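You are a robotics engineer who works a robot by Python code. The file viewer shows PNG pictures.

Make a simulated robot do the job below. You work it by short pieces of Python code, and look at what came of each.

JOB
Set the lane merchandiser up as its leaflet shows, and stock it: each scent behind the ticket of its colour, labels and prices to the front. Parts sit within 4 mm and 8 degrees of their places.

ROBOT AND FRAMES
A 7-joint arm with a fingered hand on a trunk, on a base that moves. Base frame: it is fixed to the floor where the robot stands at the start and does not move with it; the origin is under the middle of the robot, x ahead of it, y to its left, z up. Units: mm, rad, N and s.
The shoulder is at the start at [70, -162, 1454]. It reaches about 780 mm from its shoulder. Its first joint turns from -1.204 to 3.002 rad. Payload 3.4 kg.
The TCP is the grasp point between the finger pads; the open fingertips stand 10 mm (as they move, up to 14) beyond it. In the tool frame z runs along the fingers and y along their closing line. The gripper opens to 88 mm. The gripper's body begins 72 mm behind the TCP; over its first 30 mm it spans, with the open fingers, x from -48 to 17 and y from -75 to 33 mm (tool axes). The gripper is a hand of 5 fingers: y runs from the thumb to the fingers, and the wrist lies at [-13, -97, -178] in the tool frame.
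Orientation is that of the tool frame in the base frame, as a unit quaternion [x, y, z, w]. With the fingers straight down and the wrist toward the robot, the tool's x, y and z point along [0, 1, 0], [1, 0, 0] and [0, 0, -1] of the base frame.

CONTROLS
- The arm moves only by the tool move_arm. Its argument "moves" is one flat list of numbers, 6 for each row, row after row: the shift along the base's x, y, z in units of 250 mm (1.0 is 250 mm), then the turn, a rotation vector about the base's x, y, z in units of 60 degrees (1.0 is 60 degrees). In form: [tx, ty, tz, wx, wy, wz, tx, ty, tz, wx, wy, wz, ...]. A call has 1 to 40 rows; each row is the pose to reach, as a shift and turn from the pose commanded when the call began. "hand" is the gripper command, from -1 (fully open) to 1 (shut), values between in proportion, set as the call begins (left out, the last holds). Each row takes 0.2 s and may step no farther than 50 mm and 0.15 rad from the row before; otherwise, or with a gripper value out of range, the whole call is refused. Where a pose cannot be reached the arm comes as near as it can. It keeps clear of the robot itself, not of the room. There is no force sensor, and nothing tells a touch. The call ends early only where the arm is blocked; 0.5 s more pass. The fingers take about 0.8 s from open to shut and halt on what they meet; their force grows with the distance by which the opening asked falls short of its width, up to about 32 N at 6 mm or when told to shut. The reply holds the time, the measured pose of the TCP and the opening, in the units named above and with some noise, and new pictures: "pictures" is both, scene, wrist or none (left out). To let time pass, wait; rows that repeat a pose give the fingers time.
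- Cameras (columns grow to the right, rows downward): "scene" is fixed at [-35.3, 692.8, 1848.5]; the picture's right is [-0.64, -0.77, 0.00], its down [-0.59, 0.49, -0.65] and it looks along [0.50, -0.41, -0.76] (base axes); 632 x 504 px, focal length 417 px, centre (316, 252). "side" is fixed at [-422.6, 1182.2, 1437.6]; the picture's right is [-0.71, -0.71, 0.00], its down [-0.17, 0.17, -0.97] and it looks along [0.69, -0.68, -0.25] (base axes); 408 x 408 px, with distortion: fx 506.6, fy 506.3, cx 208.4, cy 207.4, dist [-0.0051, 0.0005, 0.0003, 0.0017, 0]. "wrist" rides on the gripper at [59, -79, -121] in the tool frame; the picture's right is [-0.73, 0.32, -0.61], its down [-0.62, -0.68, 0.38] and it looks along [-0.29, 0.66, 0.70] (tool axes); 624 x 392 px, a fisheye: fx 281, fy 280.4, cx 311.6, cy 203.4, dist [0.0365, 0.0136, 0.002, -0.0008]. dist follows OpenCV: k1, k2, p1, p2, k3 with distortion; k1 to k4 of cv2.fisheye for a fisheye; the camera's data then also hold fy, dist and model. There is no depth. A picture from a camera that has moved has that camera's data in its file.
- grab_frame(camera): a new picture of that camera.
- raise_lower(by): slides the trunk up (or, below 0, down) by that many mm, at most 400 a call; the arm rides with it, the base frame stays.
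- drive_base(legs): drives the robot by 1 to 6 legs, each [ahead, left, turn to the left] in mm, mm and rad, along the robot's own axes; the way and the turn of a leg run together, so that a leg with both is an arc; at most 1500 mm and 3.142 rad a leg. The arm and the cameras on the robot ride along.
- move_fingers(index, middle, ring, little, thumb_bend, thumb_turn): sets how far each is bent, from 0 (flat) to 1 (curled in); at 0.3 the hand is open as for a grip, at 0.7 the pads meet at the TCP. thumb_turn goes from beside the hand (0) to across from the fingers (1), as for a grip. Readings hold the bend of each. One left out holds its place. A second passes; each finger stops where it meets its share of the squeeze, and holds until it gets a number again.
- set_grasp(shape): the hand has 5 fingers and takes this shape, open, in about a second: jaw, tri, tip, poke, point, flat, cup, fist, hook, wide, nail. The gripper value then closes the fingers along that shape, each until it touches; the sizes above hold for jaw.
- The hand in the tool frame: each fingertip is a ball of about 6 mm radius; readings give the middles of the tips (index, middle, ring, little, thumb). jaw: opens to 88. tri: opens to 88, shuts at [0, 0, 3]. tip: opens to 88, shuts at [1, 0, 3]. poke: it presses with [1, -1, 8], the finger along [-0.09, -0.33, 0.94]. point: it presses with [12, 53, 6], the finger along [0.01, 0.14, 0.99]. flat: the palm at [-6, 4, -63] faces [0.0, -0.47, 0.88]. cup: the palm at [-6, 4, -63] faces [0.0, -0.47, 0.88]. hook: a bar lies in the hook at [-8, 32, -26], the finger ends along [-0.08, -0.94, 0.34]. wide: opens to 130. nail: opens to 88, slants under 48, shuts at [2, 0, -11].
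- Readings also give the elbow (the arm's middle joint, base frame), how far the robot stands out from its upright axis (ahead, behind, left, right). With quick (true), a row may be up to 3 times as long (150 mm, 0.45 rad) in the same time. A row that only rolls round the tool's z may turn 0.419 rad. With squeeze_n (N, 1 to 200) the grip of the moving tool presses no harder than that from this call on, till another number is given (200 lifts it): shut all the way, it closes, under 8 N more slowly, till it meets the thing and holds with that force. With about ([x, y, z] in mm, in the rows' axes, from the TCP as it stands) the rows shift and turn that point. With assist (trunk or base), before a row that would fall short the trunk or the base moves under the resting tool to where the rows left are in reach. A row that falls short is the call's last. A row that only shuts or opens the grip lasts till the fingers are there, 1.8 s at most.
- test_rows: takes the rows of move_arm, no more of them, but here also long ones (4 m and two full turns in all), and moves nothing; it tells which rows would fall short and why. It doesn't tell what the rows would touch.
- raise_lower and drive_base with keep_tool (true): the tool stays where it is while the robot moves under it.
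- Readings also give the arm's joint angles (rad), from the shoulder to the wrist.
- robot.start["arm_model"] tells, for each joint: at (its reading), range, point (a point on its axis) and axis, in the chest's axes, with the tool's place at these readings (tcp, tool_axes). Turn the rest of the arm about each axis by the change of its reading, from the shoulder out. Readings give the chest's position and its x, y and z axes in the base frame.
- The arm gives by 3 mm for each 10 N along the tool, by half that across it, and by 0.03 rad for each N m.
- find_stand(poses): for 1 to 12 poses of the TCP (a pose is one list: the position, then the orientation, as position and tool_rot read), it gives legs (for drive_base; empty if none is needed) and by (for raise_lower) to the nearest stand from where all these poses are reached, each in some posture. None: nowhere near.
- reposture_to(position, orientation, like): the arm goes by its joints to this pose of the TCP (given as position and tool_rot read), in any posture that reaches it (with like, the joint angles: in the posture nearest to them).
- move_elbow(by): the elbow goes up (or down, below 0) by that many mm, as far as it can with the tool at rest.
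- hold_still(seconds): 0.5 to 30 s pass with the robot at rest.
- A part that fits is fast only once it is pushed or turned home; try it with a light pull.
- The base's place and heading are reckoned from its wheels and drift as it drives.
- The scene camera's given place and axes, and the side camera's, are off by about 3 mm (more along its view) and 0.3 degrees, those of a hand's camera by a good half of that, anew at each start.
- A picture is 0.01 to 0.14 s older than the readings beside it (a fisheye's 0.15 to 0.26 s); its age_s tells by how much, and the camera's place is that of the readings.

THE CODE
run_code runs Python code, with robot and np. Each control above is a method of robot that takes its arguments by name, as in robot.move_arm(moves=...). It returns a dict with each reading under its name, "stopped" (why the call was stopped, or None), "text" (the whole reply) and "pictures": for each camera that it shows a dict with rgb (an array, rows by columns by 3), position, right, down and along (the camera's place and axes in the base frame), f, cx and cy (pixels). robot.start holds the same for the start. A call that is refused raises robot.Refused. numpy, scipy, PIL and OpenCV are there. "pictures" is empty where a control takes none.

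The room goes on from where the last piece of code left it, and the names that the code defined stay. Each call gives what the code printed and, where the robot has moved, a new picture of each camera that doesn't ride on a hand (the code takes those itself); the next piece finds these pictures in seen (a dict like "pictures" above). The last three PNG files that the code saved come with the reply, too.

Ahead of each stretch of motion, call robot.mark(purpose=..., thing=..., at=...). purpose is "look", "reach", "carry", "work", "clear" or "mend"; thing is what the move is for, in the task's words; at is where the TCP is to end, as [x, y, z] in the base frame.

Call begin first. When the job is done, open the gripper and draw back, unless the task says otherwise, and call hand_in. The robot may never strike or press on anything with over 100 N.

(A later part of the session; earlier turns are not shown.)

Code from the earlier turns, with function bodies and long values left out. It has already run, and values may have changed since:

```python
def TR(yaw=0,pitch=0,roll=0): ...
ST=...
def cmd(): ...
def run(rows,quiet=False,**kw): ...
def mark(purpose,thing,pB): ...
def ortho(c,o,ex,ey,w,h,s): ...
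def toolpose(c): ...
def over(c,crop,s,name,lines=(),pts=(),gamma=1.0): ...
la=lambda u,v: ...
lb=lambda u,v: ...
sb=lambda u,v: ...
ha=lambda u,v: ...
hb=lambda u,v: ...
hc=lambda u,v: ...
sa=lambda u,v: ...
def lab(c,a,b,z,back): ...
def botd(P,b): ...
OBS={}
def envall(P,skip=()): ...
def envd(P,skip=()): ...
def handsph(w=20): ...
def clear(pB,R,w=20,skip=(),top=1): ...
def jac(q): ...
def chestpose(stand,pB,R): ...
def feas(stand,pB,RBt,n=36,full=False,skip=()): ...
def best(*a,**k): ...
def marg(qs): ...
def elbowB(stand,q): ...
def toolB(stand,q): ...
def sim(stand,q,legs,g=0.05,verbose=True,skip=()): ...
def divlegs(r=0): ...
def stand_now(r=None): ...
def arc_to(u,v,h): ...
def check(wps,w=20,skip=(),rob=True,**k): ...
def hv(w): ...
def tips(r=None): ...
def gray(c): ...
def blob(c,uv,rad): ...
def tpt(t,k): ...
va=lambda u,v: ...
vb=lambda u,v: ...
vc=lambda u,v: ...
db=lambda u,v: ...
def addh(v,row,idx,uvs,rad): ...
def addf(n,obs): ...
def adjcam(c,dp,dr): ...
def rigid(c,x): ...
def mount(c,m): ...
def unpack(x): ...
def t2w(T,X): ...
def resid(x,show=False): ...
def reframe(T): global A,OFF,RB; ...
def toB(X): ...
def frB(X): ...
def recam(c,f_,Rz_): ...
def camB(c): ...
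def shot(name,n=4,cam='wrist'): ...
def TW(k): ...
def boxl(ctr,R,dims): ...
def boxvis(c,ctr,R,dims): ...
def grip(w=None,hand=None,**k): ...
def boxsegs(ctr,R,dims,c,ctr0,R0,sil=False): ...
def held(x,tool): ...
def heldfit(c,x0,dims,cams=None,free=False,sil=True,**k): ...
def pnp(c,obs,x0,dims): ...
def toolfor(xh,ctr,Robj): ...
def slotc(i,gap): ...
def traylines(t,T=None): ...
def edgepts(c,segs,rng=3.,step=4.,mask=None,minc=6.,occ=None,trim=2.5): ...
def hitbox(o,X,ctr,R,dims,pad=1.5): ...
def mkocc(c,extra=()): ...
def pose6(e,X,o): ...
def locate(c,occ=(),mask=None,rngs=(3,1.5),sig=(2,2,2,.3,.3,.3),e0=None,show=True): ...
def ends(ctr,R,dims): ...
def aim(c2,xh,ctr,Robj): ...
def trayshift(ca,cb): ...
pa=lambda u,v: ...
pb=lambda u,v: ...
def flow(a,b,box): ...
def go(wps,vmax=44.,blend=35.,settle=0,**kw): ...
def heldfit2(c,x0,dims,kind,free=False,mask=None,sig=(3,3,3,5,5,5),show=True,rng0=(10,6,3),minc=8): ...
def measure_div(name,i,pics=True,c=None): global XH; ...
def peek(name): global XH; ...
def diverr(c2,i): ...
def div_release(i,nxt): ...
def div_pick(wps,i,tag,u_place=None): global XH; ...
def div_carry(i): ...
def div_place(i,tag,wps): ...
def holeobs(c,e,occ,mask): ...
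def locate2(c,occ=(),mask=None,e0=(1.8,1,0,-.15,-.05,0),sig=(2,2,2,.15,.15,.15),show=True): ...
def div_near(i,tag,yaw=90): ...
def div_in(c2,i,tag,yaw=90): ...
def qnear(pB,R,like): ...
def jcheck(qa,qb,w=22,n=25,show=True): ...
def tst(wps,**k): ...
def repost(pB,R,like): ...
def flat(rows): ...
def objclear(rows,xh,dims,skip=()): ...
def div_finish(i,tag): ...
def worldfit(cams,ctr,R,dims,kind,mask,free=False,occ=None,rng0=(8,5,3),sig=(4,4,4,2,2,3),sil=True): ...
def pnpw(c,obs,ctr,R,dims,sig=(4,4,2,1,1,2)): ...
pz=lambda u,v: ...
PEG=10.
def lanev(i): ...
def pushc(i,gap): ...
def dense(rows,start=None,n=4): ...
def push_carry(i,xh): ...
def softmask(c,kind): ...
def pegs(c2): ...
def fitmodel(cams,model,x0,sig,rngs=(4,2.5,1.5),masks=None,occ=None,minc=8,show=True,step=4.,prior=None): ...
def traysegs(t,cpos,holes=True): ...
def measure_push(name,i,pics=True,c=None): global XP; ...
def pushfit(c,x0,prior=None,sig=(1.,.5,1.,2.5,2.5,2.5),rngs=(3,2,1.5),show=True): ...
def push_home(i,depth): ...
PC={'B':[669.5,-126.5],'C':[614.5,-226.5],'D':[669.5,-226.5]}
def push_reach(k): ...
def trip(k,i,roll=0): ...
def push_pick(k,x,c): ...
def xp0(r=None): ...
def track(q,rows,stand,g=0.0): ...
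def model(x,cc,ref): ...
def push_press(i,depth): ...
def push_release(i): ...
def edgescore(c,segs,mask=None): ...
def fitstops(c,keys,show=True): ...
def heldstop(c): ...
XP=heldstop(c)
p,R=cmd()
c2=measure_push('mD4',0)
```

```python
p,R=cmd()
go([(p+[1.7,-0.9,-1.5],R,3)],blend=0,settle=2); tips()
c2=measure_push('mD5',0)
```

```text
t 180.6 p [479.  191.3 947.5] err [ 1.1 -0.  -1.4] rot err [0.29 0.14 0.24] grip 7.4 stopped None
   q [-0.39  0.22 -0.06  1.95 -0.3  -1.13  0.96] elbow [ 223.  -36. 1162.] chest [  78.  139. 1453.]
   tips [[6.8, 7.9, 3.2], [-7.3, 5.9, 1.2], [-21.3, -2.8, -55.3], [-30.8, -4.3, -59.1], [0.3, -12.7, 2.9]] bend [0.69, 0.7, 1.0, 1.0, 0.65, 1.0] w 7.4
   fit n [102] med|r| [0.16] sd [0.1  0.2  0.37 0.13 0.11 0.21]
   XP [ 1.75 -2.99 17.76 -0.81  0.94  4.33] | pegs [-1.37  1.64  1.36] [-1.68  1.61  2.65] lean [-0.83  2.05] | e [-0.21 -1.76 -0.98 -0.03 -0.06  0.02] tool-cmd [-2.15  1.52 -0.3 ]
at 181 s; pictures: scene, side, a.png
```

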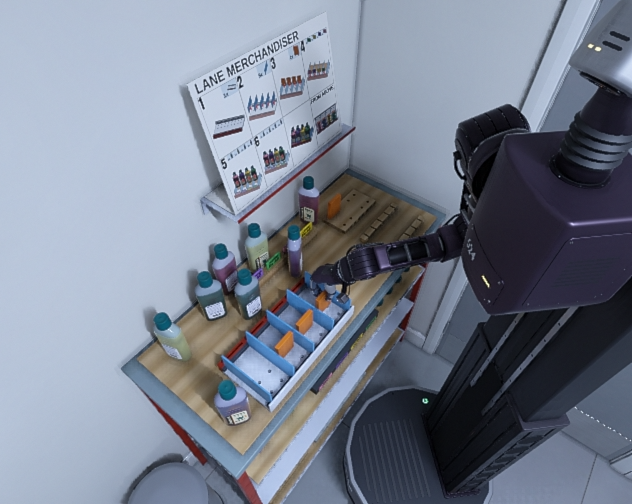

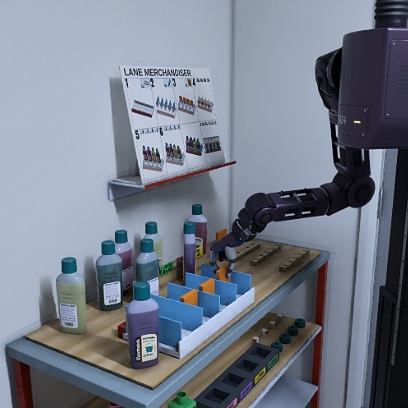

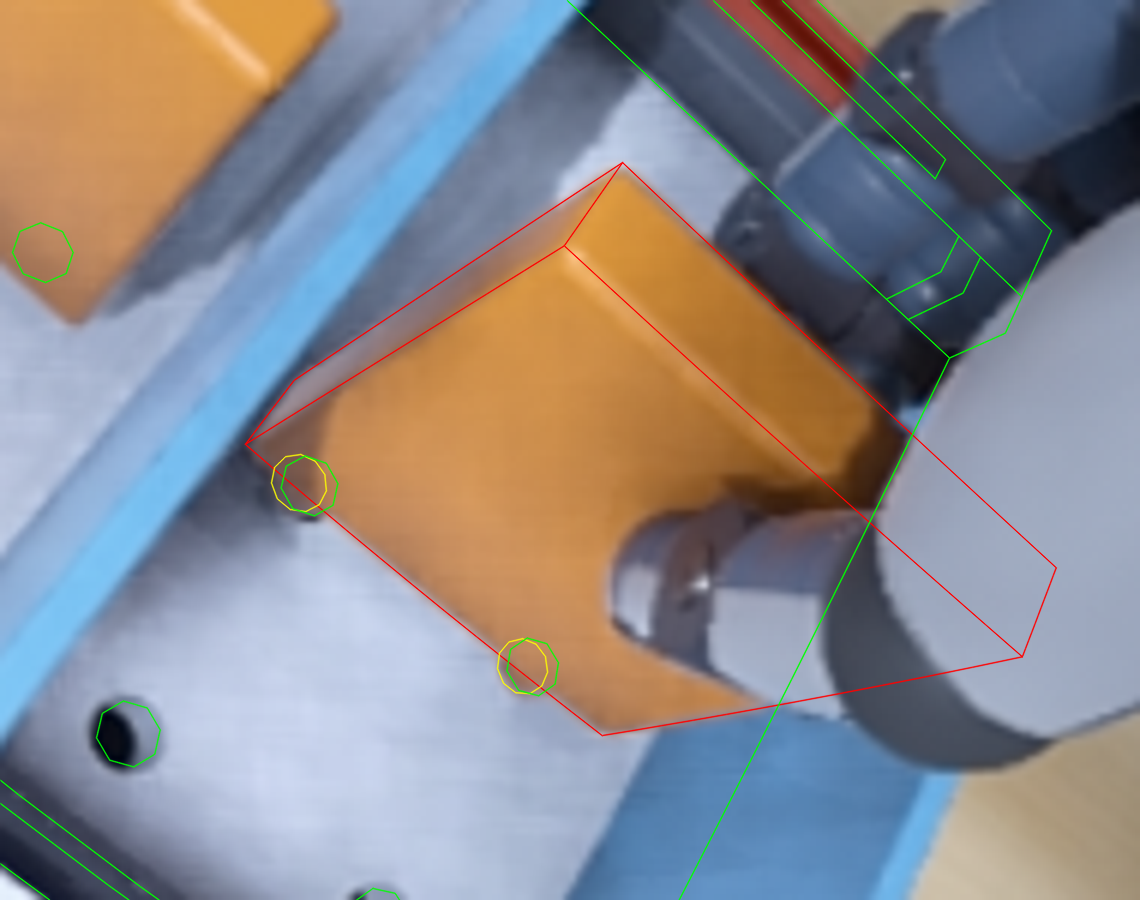

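```python
p,R=cmd(); p=p+[.6,-1.1,0]
mark('work','back stop',p-[0,0,12])
run([(p,R),(p-[0,0,1.5],R),(p-[0,0,3.5],R),(p-[0,0,6],R),(p-[0,0,6],R)]); tips()
c2=measure_push('mD6',0)
```

```text
t 181.7 p [479.1 190.3 944.8] err [0.6 0.1 1.9] rot err [0.29 0.14 0.24] grip 7.0 stopped None
   q [-0.39  0.22 -0.06  1.93 -0.3  -1.11  0.96] elbow [ 225.  -35. 1164.] chest [  78.  139. 1453.]
   tips [[6.8, 7.9, 3.2], [-6.3, 6.5, 2.6], [-21.3, -2.8, -55.3], [-30.8, -4.3, -59.1], [0.8, -13.3, 3.7]] bend [0.68, 0.7, 1.0, 1.0, 0.65, 1.0] w 7.0
   fit n [114] med|r| [0.21] sd [0.09 0.18 0.34 0.12 0.1  0.23]
   XP [ 1.99 -2.9  17.88  0.67  0.72  6.24] | pegs [-0.95  1.31 -1.48] [-0.11  1.29 -0.36] lean [-2.27  1.83] | e [ 0.22 -1.9  -2.46 -0.09 -0.08  0.09] tool-cmd [-0.68  2.21  2.86]
at 182 s; pictures: scene, side, a.png
```

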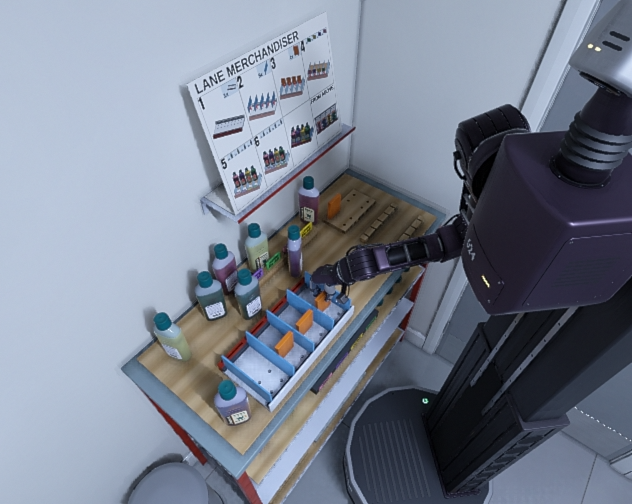

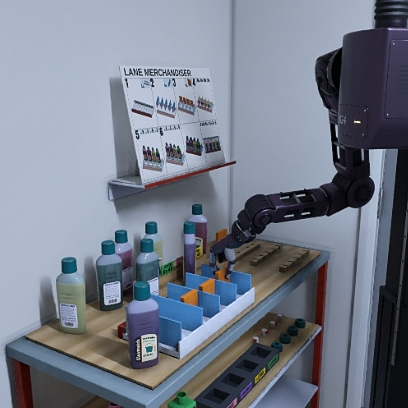

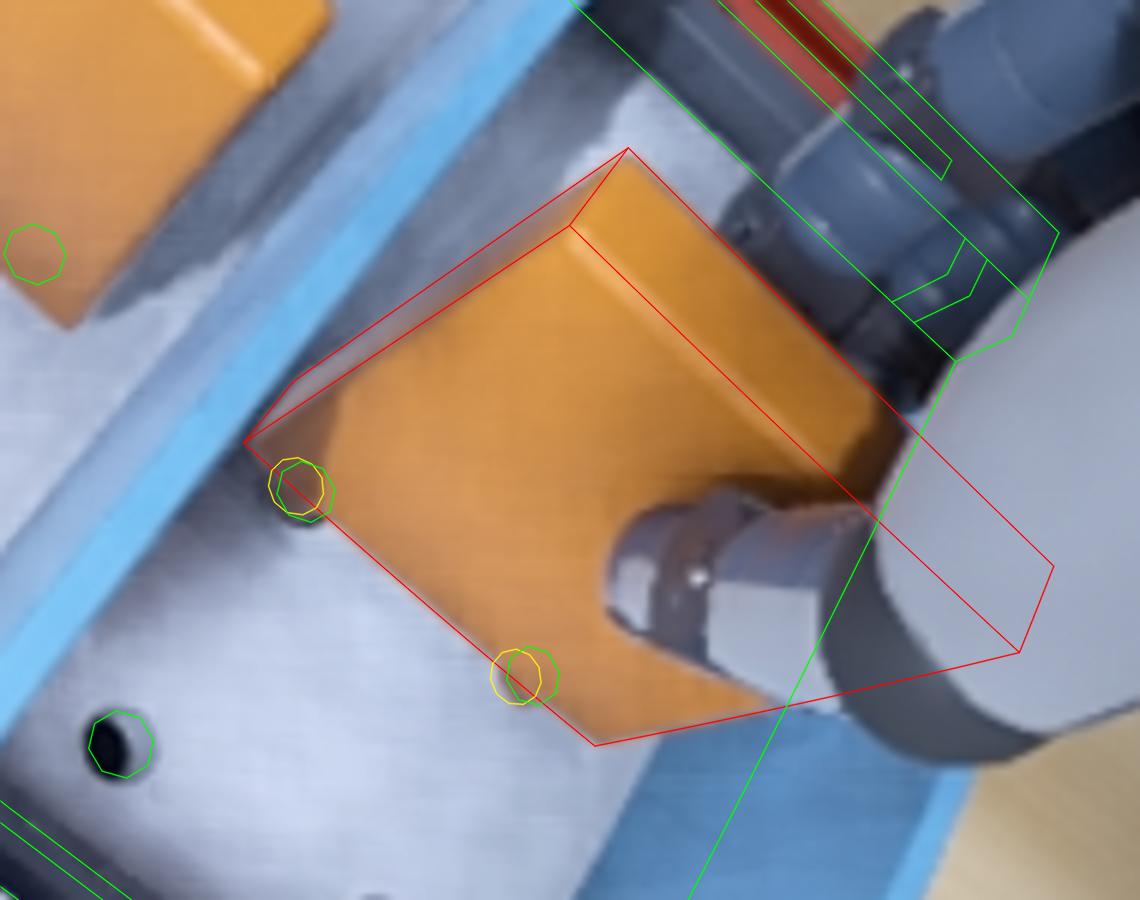

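```python
p,R=cmd(); p=p+[.2,-.7,0]
run([(p-[0,0,1.5],R),(p-[0,0,3.5],R),(p-[0,0,5.5],R),(p-[0,0,5.5],R)]); tips()
c2=measure_push('mD7',0)
```

```text
t 182.6 p [478.5 189.6 937.5] err [-0.2  0.1  0.1] rot err [0.21 0.07 0.08] grip 7.0 stopped None
   q [-0.39  0.22 -0.06  1.91 -0.31 -1.09  0.96] elbow [ 227.  -34. 1165.] chest [  77.  140. 1454.]
   tips [[6.8, 7.9, 3.2], [-6.3, 6.5, 2.6], [-21.3, -2.8, -55.3], [-30.8, -4.3, -59.1], [0.8, -13.3, 3.7]] bend [0.68, 0.7, 1.0, 1.0, 0.65, 1.0] w 7.0
   fit n [114] med|r| [0.13] sd [0.09 0.17 0.31 0.13 0.09 0.19]
   XP [ 2.14 -2.97 17.58  0.94  0.59  6.16] | pegs [-1.32  0.51 -7.87] [-0.51  0.49 -6.84] lean [-2.43  1.68] | e [ 0.37 -1.47 -1.88 -0.05 -0.13 -0.01] tool-cmd [-1.11  2.08  1.63]
at 183 s; pictures: scene, side, a.png
```

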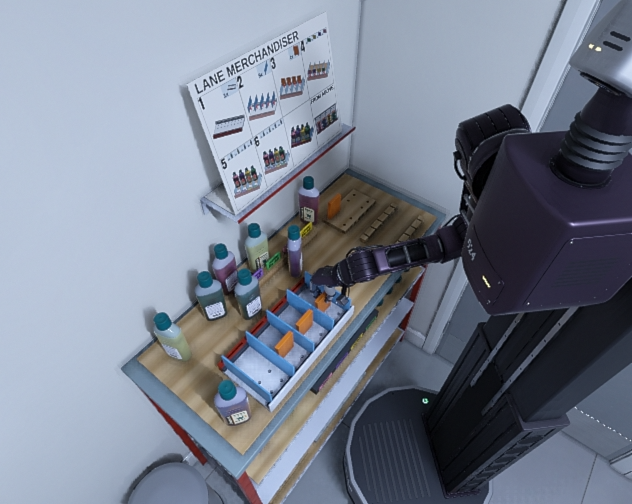

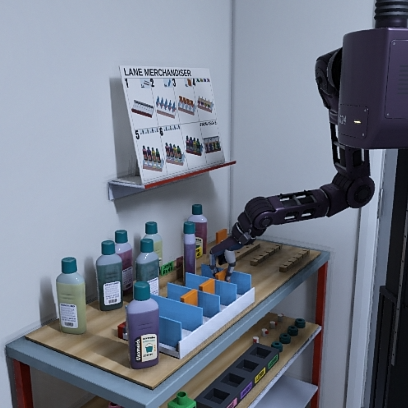

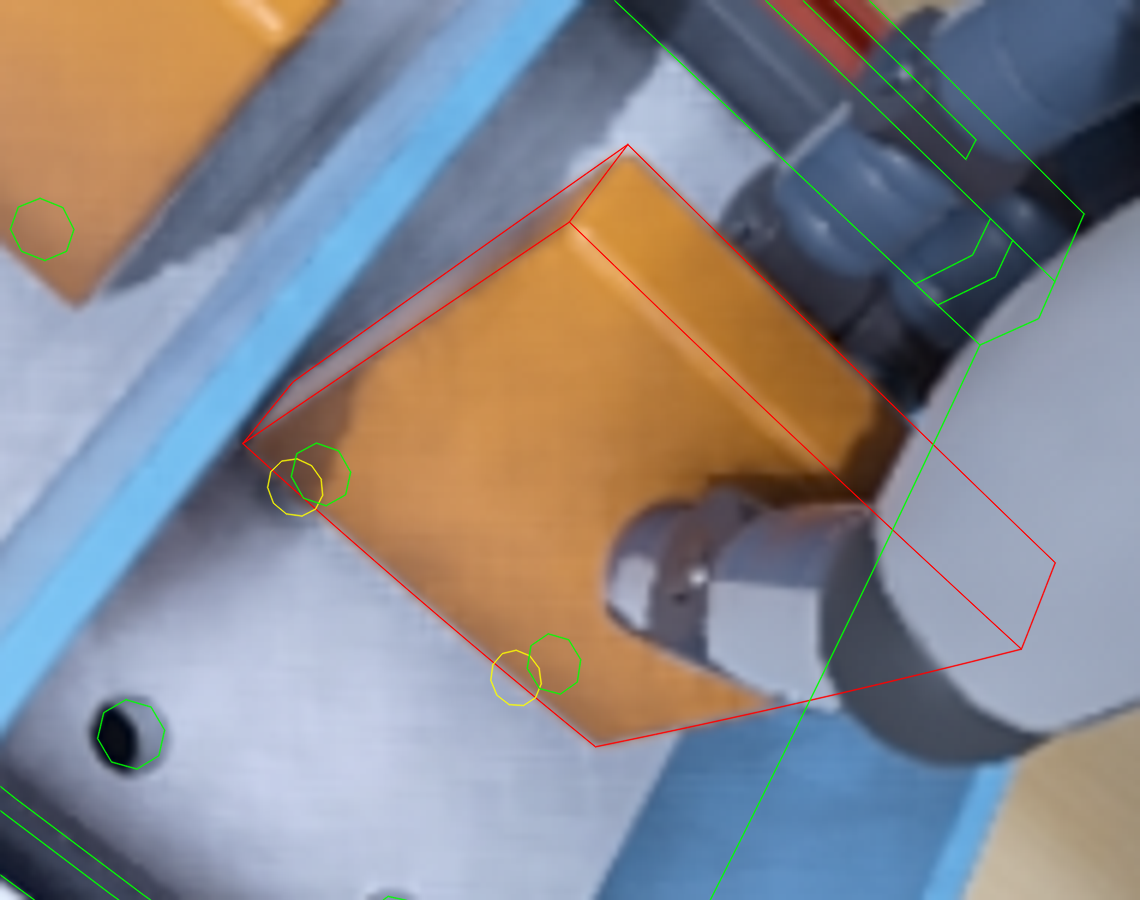

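```python
p,R=cmd()
mark('work','back stop',p-[0,0,4])
run([(p+[-.8,.5,-2],R),(p+[-1.6,1.,-4],R),(p+[-1.8,1.2,-5.5],R),(p+[-1.8,1.2,-5.5],R)]); tips()
c2=measure_push('mD8',0)
if c2['err'][:,2].mean()<-9: push_release(0)
```

```text
t 183.5 p [477.2 190.4 934.5] err [ 0.3 -0.3  2.6] rot err [0.21 0.07 0.08] grip 7.4 stopped None
   q [-0.38  0.21 -0.06  1.89 -0.32 -1.08  0.97] elbow [ 221.  -31. 1164.] chest [  76.  139. 1453.]
   tips [[6.8, 7.9, 3.2], [-6.3, 6.5, 2.6], [-21.3, -2.8, -55.3], [-30.8, -4.3, -59.1], [0.8, -13.3, 3.7]] bend [0.68, 0.7, 1.0, 1.0, 0.65, 1.0] w 7.4
   fit n [110] med|r| [0.15] sd [0.09 0.19 0.33 0.13 0.08 0.17]
   XP [ 2.2  -2.18 15.48 -1.54 -1.29  6.21] | pegs [-0.99  0.15 -8.69] [-0.17  0.14 -8.69] lean [ 0.15 -0.01] | e [ 2.53 -1.54 -1.43 -0.15 -0.08 -0.  ] tool-cmd [-1.86  1.75  3.77]
at 184 s; pictures: scene, side, a.png
```

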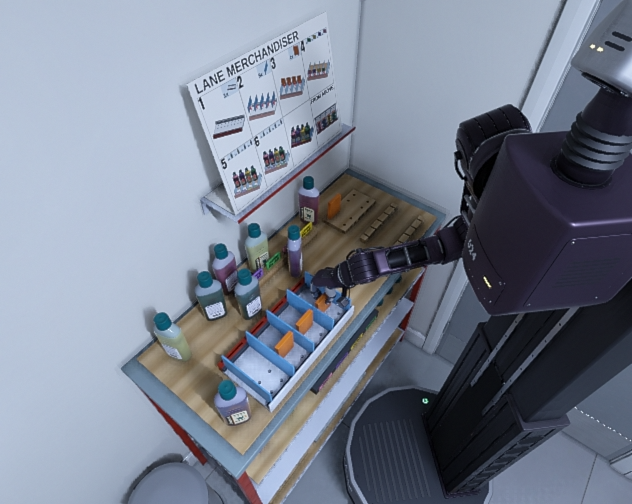

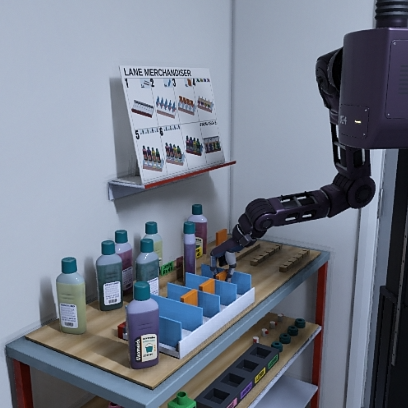

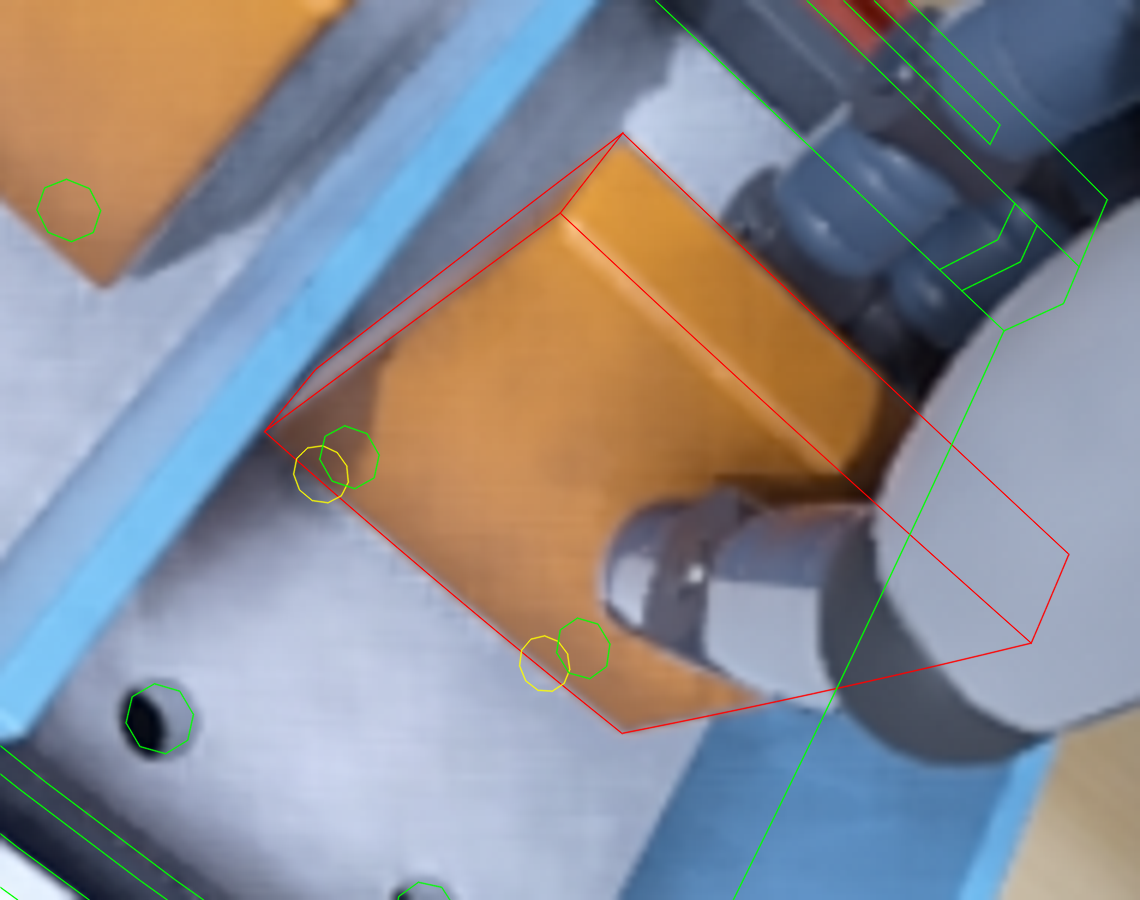

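```python
push_release(0)
import time; t0=time.time()
OBS.pop('pC',None); OBS.pop('pD',None)
print(ST['last'].keys()); print({k:v for k,v in ST['last'].items() if 'stand' in k or 'out' in k})
# hand clearance for yaw-0 ticket picks by roll
TV={'purple':239,'green':164,'pink':88,'yellow':14}
for k,v in TV.items():
    print(k,[(ro,clear([675.5,v,926],TR(0,0,ro),20,skip=('tick',))) for ro in (-40,-30,-20,-10,0,10,20,30,40)])
for i in range(4):
    print(i,[(ro,clear([572.75,lanev(i),918],TR(0,0,ro),16)) for ro in (-20,-10,0,10,20)])
print(time.time()-t0)
```

```text
tips [[7.4, 20.2, 3.4], [-6.7, 20.2, 4.6], [-20.9, -5.9, -47.2], [-30.4, -7.6, -52.9], [0.2, -21.0, 2.3]] bend [0.57, 0.57, 0.95, 0.97, 0.58, 1.0] w 27.4
dict_keys(['stopped', 'text', 'time_s', 'position', 'tool_rot', 'grip_width', 'shape', 'bend', 'fingertips', 'joint angles', 'elbow', "joints allow a turn about the tool's z of", 'trunk travel left (down, up)', 'robot x, y, heading', 'stands out', 'chest position', 'chest axes', 'pictures'])
{"joints allow a turn about the tool's z of": [0.698, -1.396], 'stands out': [363.0, 261.0, 261.0, 299.0]}
purple [(-40, (-37.5, 'greenB')), (-30, (-33.4, 'greenB')), (-20, (-14.6, 'greenB')), (-10, (-2.8, 'yellowB')), (0, (-7.2, 'yellowB')), (10, (-9.5, 'yellowB')), (20, (-11.5, 'yellowB')), (30, (-14.1, 'purpleB')), (40, (-34.2, 'purpleB'))]
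green [(-40, (-13.0, 'yellowB')), (-30, (-13.0, 'yellowB')), (-20, (-13.0, 'yellowB')), (-10, (-13.0, 'yellowB')), (0, (-23.6, 'purpleB')), (10, (-36.0, 'purpleB')), (20, (-37.5, 'purpleB')), (30, (-34.0, 'purpleB')), (40, (-29.8, 'purpleB'))]
pink [(-40, (-29.7, 'purpleB')), (-30, (-36.0, 'purpleB')), (-20, (-36.0, 'purpleB')), (-10, (-25.7, 'purpleB')), (0, (-7.7, 'purpleB')), (10, (-0.7, 'purpleB')), (20, (3.8, 'purpleB')), (30, (3.6, 'purpleB')), (40, (3.4, 'purpleB'))]
yellow [(-40, (-21.1, 'purpleB')), (-30, (-5.1, 'purpleB')), (-20, (2.9, 'purpleB')), (-10, (7.4, 'purpleB')), (0, (12.6, 'pinkB')), (10, (3.1, 'pinkB')), (20, (-4.9, 'pinkB')), (30, (-11.2, 'pinkB')), (40, (-13.0, 'pinkB'))]
0 [(-20, (12.3, 'd1')), (-10, (9.3, 'purpleB')), (0, (1.6, 'purpleB')), (10, (-4.2, 'purpleB')), (20, (-6.9, 'purpleB'))]
1 [(-20, (1.4, 'greenB')), (-10, (1.0, 'greenB')), (0, (3.3, 'greenB')), (10, (7.9, 'greenB')), (20, (10.4, 'greenB'))]
2 [(-20, (9.3, 'greenB')), (-10, (6.4, 'greenB')), (0, (4.4, 'greenB')), (10, (2.6, 'greenB')), (20, (1.1, 'greenB'))]
3 [(-20, (-15.1, 'purpleA')), (-10, (-10.5, 'purpleA')), (0, (6.1, 'purpleA')), (10, (15.2, 'd3')), (20, (15.2, 'd3'))]
0.13718366622924805
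at 185 s; pictures: scene, side
```

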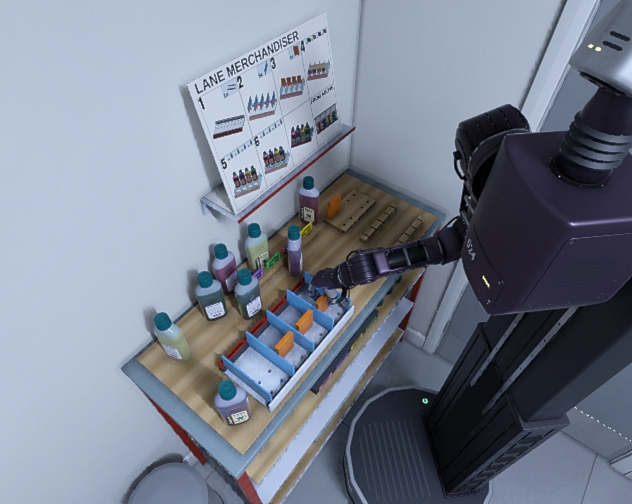

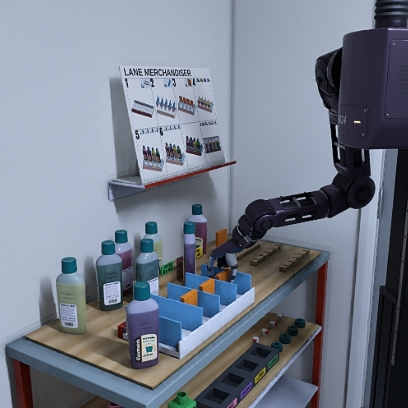

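```python
t0=time.time()
SK=('purpleB','tick','rack','pB')
for k,v in TV.items():
    for pi in (10,20,28):
        print(k,pi,[(ro,clear([675.5,v,926],TR(0,pi,ro),18,skip=SK)[0]) for ro in (-25,-15,-5,5,15,25)])
def tab(p,R,z=1454,vs=range(-200,401,75),hs=range(-15,91,15),u=80):
    print('      '+' '.join('%5d'%h for h in hs))
    for v in vs: print('%5d '%v+' '.join('%5.2f'%feas((u,v,h,z),p,R,n=24,skip=SK) for h in hs))
for nm,p,R in (('put+90 530',[530,-110,900],TR(90)),('put+90 430',[430,-110,900],TR(90)),('get-90 530',[530,-110,900],TR(-90)),('get-90 430',[430,-110,900],TR(-90))):
    print(nm); tab(p,R)
print(time.time()-t0)
```

```text
purple 10 [(-25, -21.0), (-15, -4.1), (-5, 2.6), (5, -0.0), (15, -2.4), (25, -5.2)]
purple 20 [(-25, -18.2), (-15, -7.8), (-5, 8.0), (5, 6.1), (15, 2.5), (25, -1.0)]
purple 28 [(-25, -18.2), (-15, -6.5), (-5, 7.7), (5, 11.2), (15, 6.8), (25, 2.3)]
green 10 [(-25, -7.9), (-15, -7.9), (-5, -7.2), (5, -8.0), (15, -8.1), (25, -7.4)]
green 20 [(-25, -2.5), (-15, -2.3), (-5, -2.0), (5, -2.5), (15, -2.6), (25, -2.2)]
green 28 [(-25, -2.3), (-15, -1.8), (-5, -1.2), (5, -0.6), (15, -1.1), (25, -2.0)]
pink 10 [(-25, 19.9), (-15, 28.9), (-5, 38.7), (5, 47.0), (15, 48.2), (25, 47.5)]
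pink 20 [(-25, 23.5), (-15, 34.4), (-5, 43.8), (5, 47.3), (15, 47.4), (25, 47.5)]
pink 28 [(-25, 12.1), (-15, 23.3), (-5, 27.8), (5, 38.4), (15, 45.5), (25, 45.6)]
yellow 10 [(-25, 31.1), (-15, 27.0), (-5, 21.1), (5, 12.0), (15, 3.2), (25, -4.2)]
yellow 20 [(-25, 20.7), (-15, 28.8), (-5, 24.1), (5, 17.8), (15, 9.3), (25, 1.5)]
yellow 28 [(-25, 8.3), (-15, 30.5), (-5, 26.5), (5, 20.4), (15, 14.5), (25, 6.7)]
put+90 530
        -15     0    15    30    45    60    75    90
 -200 -1.00  0.12  0.20  0.25  0.31  0.28  0.42  0.43
 -125 -1.00  0.36  0.37  0.33  0.45  0.60  0.43  0.35
  -50 -1.00  0.53  0.77  0.78  0.77  0.49  0.39  0.32
   25 -1.00  0.64  0.71  0.71  0.68  0.41  0.32  0.23
  100 -1.00  0.43  0.51  0.51  0.44  0.35 -1.00 -1.00
  175 -1.00 -1.00  0.26  0.27 -1.00 -1.00 -1.00 -1.00
  250 -1.00 -1.00 -1.00 -1.00 -1.00 -1.00 -1.00 -1.00
  325 -1.00 -1.00 -1.00 -1.00 -1.00 -1.00 -1.00 -1.00
  400 -1.00 -1.00 -1.00 -1.00 -1.00 -1.00 -1.00 -1.00
put+90 430
        -15     0    15    30    45    60    75    90
 -200 -1.00  0.01  0.05  0.19  0.23  0.63  0.75  0.46
 -125  0.17  0.27  0.23  0.25  0.62  0.76  0.50  0.32
  -50  0.41  0.38  0.36  0.41  0.53  0.42  0.32  0.18
   25  0.62  0.88  0.89  0.77  0.42  0.30  0.22  0.14
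  100  0.61  0.69  0.73  0.65  0.35  0.26  0.22  0.16
  175  0.47  0.53  0.54  0.51  0.33  0.23 -1.00 -1.00
  250 -1.00  0.32  0.33  0.27 -1.00 -1.00 -1.00 -1.00
  325 -1.00 -1.00 -1.00 -1.00 -1.00 -1.00 -1.00 -1.00
  400 -1.00 -1.00 -1.00 -1.00 -1.00 -1.00 -1.00 -1.00
get-90 530
        -15     0    15    30    45    60    75    90
 -200 -1.00 -1.00 -1.00  0.08 -1.00 -1.00  0.03  0.02
 -125 -1.00 -1.00  0.07 -1.00 -1.00  0.06  0.12  0.10
  -50 -1.00  0.01  0.03 -1.00  0.00  0.12  0.13  0.22
   25 -1.00  0.15  0.04 -1.00  0.01  0.12  0.22  0.37
  100  0.11  0.20  0.09  0.08  0.11  0.15  0.32  0.62
  175  0.23  0.26  0.23  0.19  0.20  0.30  0.34  0.68
  250  0.33  0.34  0.34  0.32  0.42  0.34  0.45 -1.00
  325 -1.00  0.50  0.52  0.55  0.61  0.62 -1.00 -1.00
  400 -1.00 -1.00  0.38  0.39 -1.00 -1.00 -1.00 -1.00
get-90 430
        -15     0    15    30    45    60    75    90
 -200 -1.00 -1.00 -1.00  0.08  0.17  0.27  0.28  0.48
 -125 -1.00 -1.00  0.05  0.16  0.15  0.26  0.37  0.60
  -50 -1.00 -1.00  0.09  0.10  0.23  0.24  0.46  0.71
   25 -1.00 -1.00  0.12  0.15  0.21  0.35  0.58  0.82
  100  0.04 -1.00  0.03  0.19  0.22  0.42  0.67  0.70
  175  0.09  0.04  0.04  0.15  0.18  0.43  0.70  0.56
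  250  0.22  0.18  0.19  0.20  0.26  0.51  0.62  0.60
  325  0.34  0.35  0.32  0.41  0.40  0.65  0.59 -1.00
  400  0.53  0.52  0.57  0.56  0.54  0.42 -1.00 -1.00
6.71145224571228
at 185 s; pictures: none, as the robot has not moved
```

```python
t0=time.time()
def feas2(stand,pB,RBt,n=30,skip=SK,full=False):
    o=feas(stand,pB,RBt,n=n,full=True,skip=skip); o=[(min(m,(q[1]+.03)*2),q,E) for m,q,E in o]
    if not o: return (-1,None) if full else -1
    b=max(o,key=lambda x:x[0]); return b[:2] if full else b[0]
P={'s3':([475,431,941],TR(0)),'s3h':([478,430,1030],TR(0,5)),
   'Hy':([675,14,926],TR(0,10,-10)),'Hp':([675,239,926],TR(0,20,-3)),
   'p530':([530,-110,900],TR(90,0,-8)),'p430':([430,-110,900],TR(90,0,-8)),
   'g530':([530,-110,900],TR(-90,0,12)),'g430':([430,-110,900],TR(-90,0,12)),
   'pm530':([530,-110,900],TR(-90,0,0)),'gp530':([530,-110,900],TR(90,0,0)),
   'L3':([573,429,918],TR(0,0,12)),'L0':([573,195,918],TR(0,0,10)),'B':([669.5,-126,940],TR(0))}
print(' '*16+' '.join('%5s'%k for k in P))
for z in (1454,1400):
  for v in (60,100,140,180,220):
    for h in (45,55,65,75):
        print('%4d %4d %4d  '%(z,v,h)+' '.join('%5.2f'%feas2((80,v,h,z),*a) for a in P.values()))
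print(time.time()-t0)
```

```text
s3   s3h    Hy    Hp  p530  p430  g530  g430 pm530 gp530    L3    L0     B
1454   60   45  -0.06  0.03  0.58  0.44  0.56  0.45  0.26  0.21  0.01  0.56 -1.00  0.45  0.87
1454   60   55   0.26  0.14  0.58  0.44  0.43  0.43  0.38  0.22  0.10  0.45  0.43  0.46  0.63
1454   60   65   0.23  0.08  0.61  0.47  0.38  0.36  0.51  0.34  0.16  0.35  0.54  0.49  0.55
1454   60   75   0.24  0.07  0.53  0.51  0.32  0.30  0.66  0.46  0.29  0.30  0.49  0.52  0.64
1454  100   45   0.16  0.10  0.64  0.44  0.53  0.38  0.25  0.21  0.10  0.48  0.35  0.48  0.78
1454  100   55   0.23  0.10  0.66  0.48  0.41  0.34  0.39  0.29  0.13  0.41  0.50  0.50  0.64
1454  100   65   0.19  0.05  0.59  0.49  0.33  0.28  0.54  0.40  0.20  0.30  0.44  0.54  0.56
1454  100   75   0.20  0.02  0.49  0.53  0.28  0.24  0.71  0.53  0.32 -1.00  0.42  0.54  0.67
1454  140   45   0.18  0.07  0.69  0.51  0.44  0.36  0.25  0.26  0.18  0.36  0.49  0.54  0.74
1454  140   55   0.20  0.05  0.69  0.52  0.36  0.29  0.40  0.37  0.23  0.24  0.46  0.57  0.68
1454  140   65   0.15  0.01  0.56  0.53  0.19  0.26  0.56  0.48  0.26 -1.00  0.42  0.57  0.67
1454  140   75   0.17 -1.00  0.46  0.53 -1.00  0.19  0.77  0.60  0.34 -1.00  0.42  0.43  0.67
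1454  180   45   0.15  0.04  0.78  0.57  0.29  0.31  0.24  0.35  0.23 -1.00  0.45  0.60  0.79
1454  180   55   0.16 -1.00  0.69  0.55 -1.00  0.25  0.41  0.46  0.28 -1.00  0.43  0.65  0.72
1454  180   65   0.10 -1.00  0.54  0.59 -1.00  0.22  0.60  0.56  0.26 -1.00  0.42  0.52  0.61
1454  180   75   0.10 -1.00  0.46  0.58 -1.00 -1.00  0.78  0.67  0.33 -1.00  0.43  0.41 -1.00
1454  220   45   0.12  0.01  0.80  0.61 -1.00  0.33  0.31  0.45  0.32 -1.00  0.43  0.68  0.67
1454  220   55   0.13 -1.00  0.62  0.59 -1.00  0.19  0.42  0.55  0.35 -1.00  0.42  0.63  0.47
1454  220   65   0.12 -0.22  0.51  0.63 -1.00 -1.00  0.64  0.65  0.31 -1.00  0.44  0.43 -1.00
1454  220   75   0.09 -1.00  0.44  0.57 -1.00 -1.00  0.68  0.69  0.35 -1.00  0.46  0.33 -1.00
1400   60   45   0.08  0.04  0.45  0.35  0.40  0.52  0.18  0.11 -1.00  0.42  0.33  0.30  0.67
1400   60   55   0.18  0.12  0.46  0.37  0.34  0.51  0.31  0.12  0.04  0.33  0.44  0.32  0.54
1400   60   65   0.21  0.03  0.49  0.41  0.28  0.39  0.45  0.24  0.12  0.23  0.40  0.33  0.51
1400   60   75   0.15  0.04  0.46  0.40  0.22  0.18  0.61  0.37  0.21  0.17  0.38  0.37  0.56
1400  100   45   0.12  0.06  0.50  0.37  0.36  0.38  0.26  0.08  0.01  0.38  0.43  0.32  0.62
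1400  100   55   0.15  0.10  0.53  0.39  0.32  0.40  0.39  0.19  0.06  0.29  0.39  0.35  0.58
1400  100   65   0.16  0.00  0.56  0.44  0.24  0.30  0.54  0.31  0.11  0.21  0.37  0.39  0.47
1400  100   75   0.12 -1.00  0.44  0.42  0.19  0.11  0.69  0.43  0.24  0.16  0.33  0.44  0.54
1400  140   45   0.14  0.04  0.55  0.43  0.34  0.35  0.25  0.17  0.06  0.38  0.40  0.37  0.65
1400  140   55   0.12  0.05  0.60  0.43  0.28  0.30  0.39  0.28  0.11  0.25  0.34  0.40  0.59
1400  140   65   0.11 -1.00  0.48  0.47  0.22  0.21  0.57  0.39  0.10  0.18  0.34  0.46  0.65
1400  140   75   0.08 -1.00  0.39  0.48  0.14  0.13  0.56  0.50  0.49  0.07  0.32  0.39  0.51
1400  180   45   0.09  0.01  0.64  0.48  0.35  0.25  0.24  0.27  0.17  0.30  0.38  0.43  0.63
1400  180   55   0.09 -1.00  0.60  0.48  0.24  0.20  0.40  0.37  0.13  0.20  0.31  0.49  0.56
1400  180   65   0.06 -1.00  0.49  0.48  0.19  0.13  0.60  0.48  0.23 -1.00  0.31  0.44  0.67
1400  180   75   0.05 -1.00  0.40  0.51 -1.00  0.09  0.64  0.58  0.60 -1.00  0.31  0.34  0.50
1400  220   45   0.04 -1.00  0.68  0.52  0.26  0.19  0.23  0.37  0.29  0.10  0.34  0.53  0.66
1400  220   55   0.05 -1.00  0.54  0.54  0.04  0.14  0.42  0.47  0.16 -1.00  0.31  0.53  0.67
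1400  220   65  -0.18 -1.00  0.45  0.54 -1.00  0.09  0.53  0.57  0.30 -1.00  0.29  0.40  0.61
1400  220   75   0.02 -1.00  0.36  0.50 -1.00 -1.00  0.74  0.60  0.78 -1.00  0.30  0.26 -1.00
19.951102018356323
at 185 s; pictures: none, as the robot has not moved
```

```python
wps=push_reach('B'); wps[-1]=(wps[-1][0],TR(0))
check(wps,w=28,skip=('pB','s0'),rob=False)
r,_=tst(wps); print(r['text'].split('\n')[0])
assert r['text'].startswith('every')
mark('reach','back stop',wps[-1][0])
r=go(wps,settle=2)
c=shot('hB',4); x=fitstops(c,'B'); print(x,c['tool'][0])
over(c,(0,0,624,392),2,'b.png',gamma=.7)
```

```text
rows 12 marg 0.32 j 6 q2min 0.5 qend [-0.51  1.24  0.91  1.14  0.82 -0.12  1.14] hand (5.0, 'd0') arm 88
every row is in reach
t 188.2 p [ 668.3 -126.6  973.1] err [-1.2 -0.1 -1.9] rot err [ 0.23 -0.1   0.01] grip 27.4 stopped None
   q [-0.71  1.02  0.2   1.26  0.72 -0.35  0.79] elbow [ 366. -174. 1313.] chest [  78.  137. 1454.]
   fit n [62] med|r| [0.12] sd [0.15 0.11 0.32]
[-0.65  2.09  1.42] [ 668.54 -125.53  973.53]
at 188 s; pictures: scene, side, a.png, b.png
```

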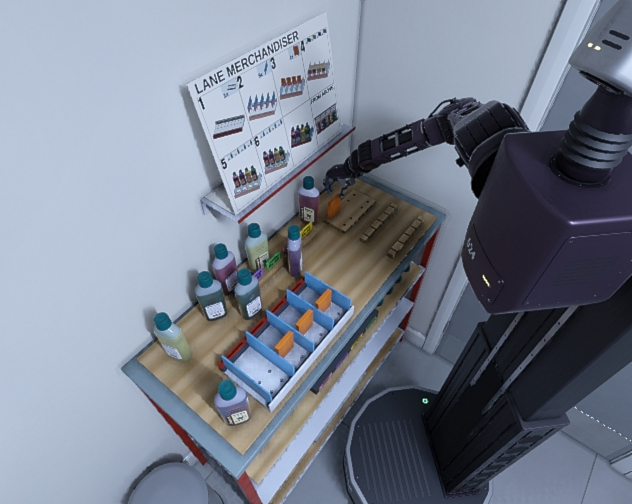

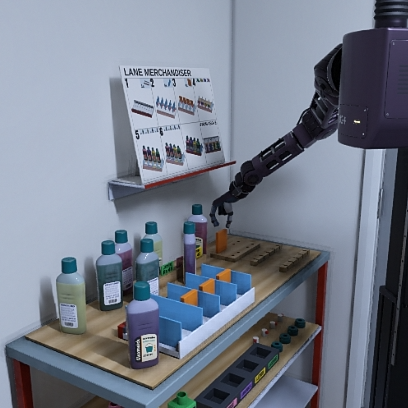

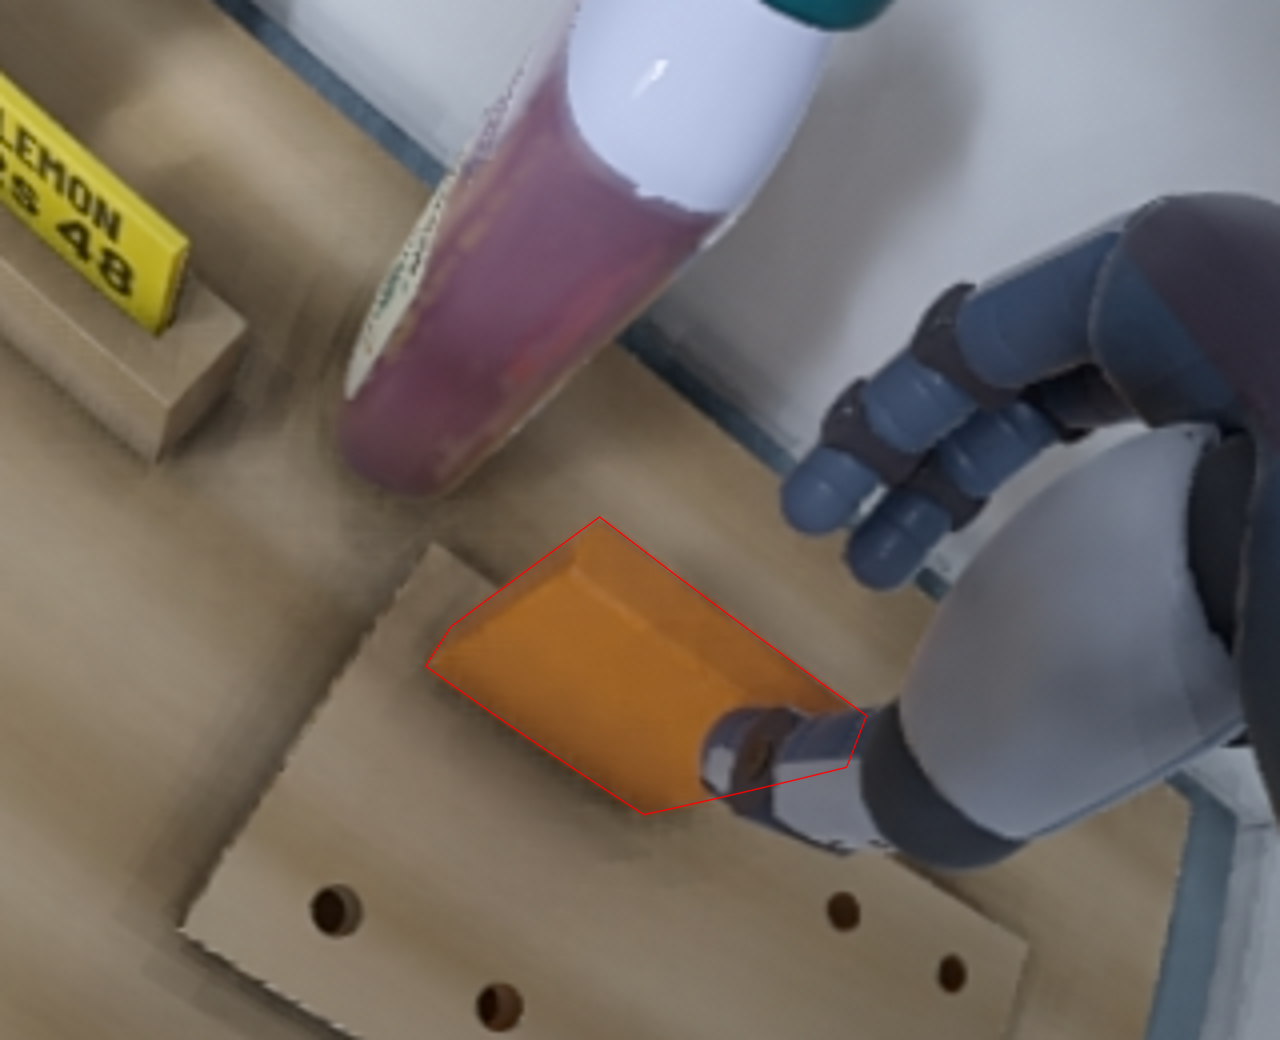

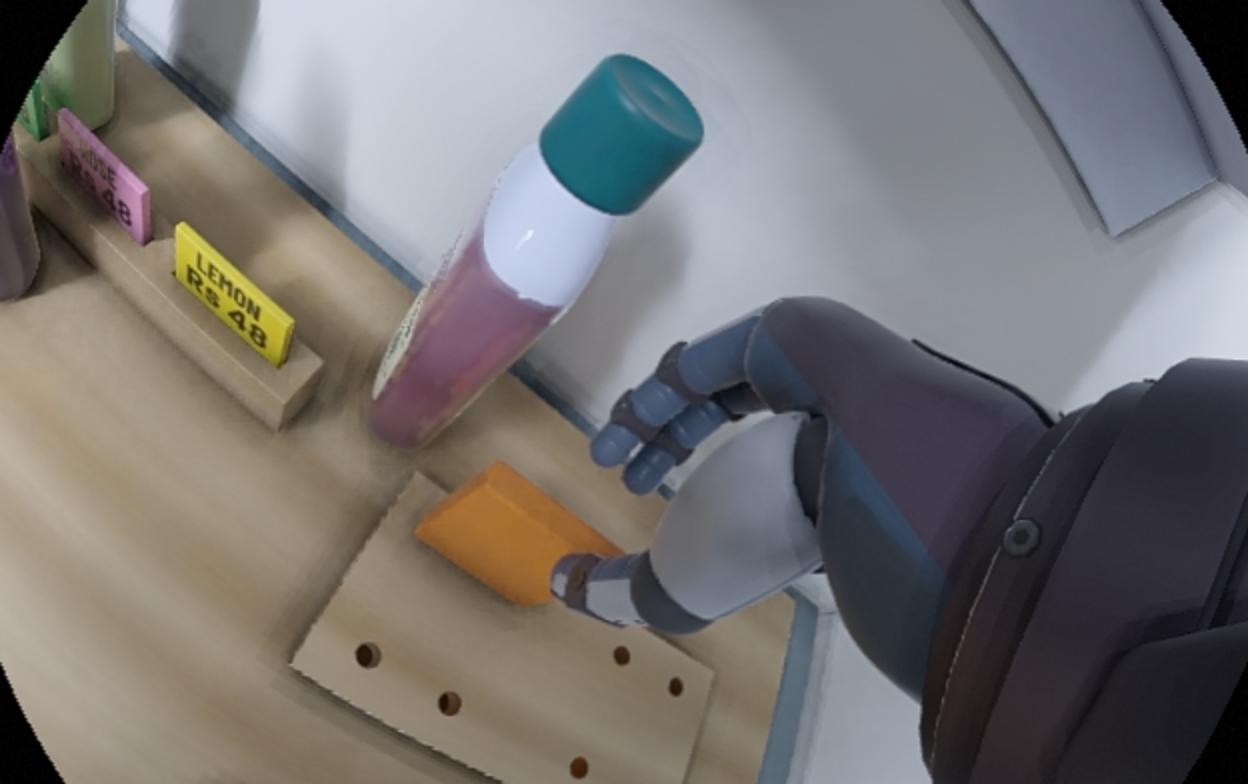

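```python
u,v=PC['B']; d=c['cmd'][0]-c['tool'][0]; R8=TR(0,0,8)
p=np.array([u+x[0]+1.2,v+x[1]-.5,939.])+d*[1,1,.7]
print(clear(p,R8,28,skip=('pB',),top=2))
mark('reach','back stop',p)
go([(p+[0,0,18],R8,25),(p,R8,14)],blend=6)
grip(hand=1,squeeze_n=7); OBS.pop('pB',None)
mark('carry','back stop',p+[0,0,42])
go([(p+[0,0,18],None,9),(p+[0,0,42],None,20)],blend=4,settle=1); tips()
_xp0=xp0
def xp0(r=None): return _xp0(r)+[-1.5,0,0,0,-7,0]
c=shot('gB',6); XP=heldstop(c)
```

```text
[(29.5, 'pinkB'), (47.3, 'shelf')]
t 190.1 p [ 669.1 -124.7  940.6] err [-1.9  1.2  0.5] rot err [0.17 0.17 0.05] grip 27.4 stopped None
   q [-0.38  1.21 -0.59  0.99  1.18  0.1   0.84] elbow [ 421. -142. 1332.] chest [  78.  137. 1454.]
   tips [[7.9, 8.8, 3.0], [-7.4, 9.1, 3.3], [-20.4, -5.8, -47.5], [-29.7, -6.9, -53.5], [-0.4, -11.0, 2.3]] bend [0.67, 0.67, 0.96, 0.97, 0.66, 1.0] w 7.4
t 193.2 p [ 668.1 -126.4  983.2] err [-2.9 -0.6  1.1] rot err [0.17 0.17 0.05] grip 6.2 stopped None
   q [-0.8   1.18  0.04  1.21  1.16 -0.09  0.67] elbow [ 393. -174. 1353.] chest [  78.  137. 1454.]
   tips [[7.9, 8.8, 3.0], [-5.8, 9.3, 2.1], [-20.8, -3.6, -55.2], [-31.5, -5.6, -58.5], [-0.4, -11.0, 2.3]] bend [0.67, 0.67, 1.0, 1.0, 0.66, 1.0] w 6.2
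[-3.2  -0.97 22.    0.   -8.   -2.09] [-1.93 -1.4  21.37  1.68 -6.72  1.31]
at 193 s; pictures: scene, side, a.png
```

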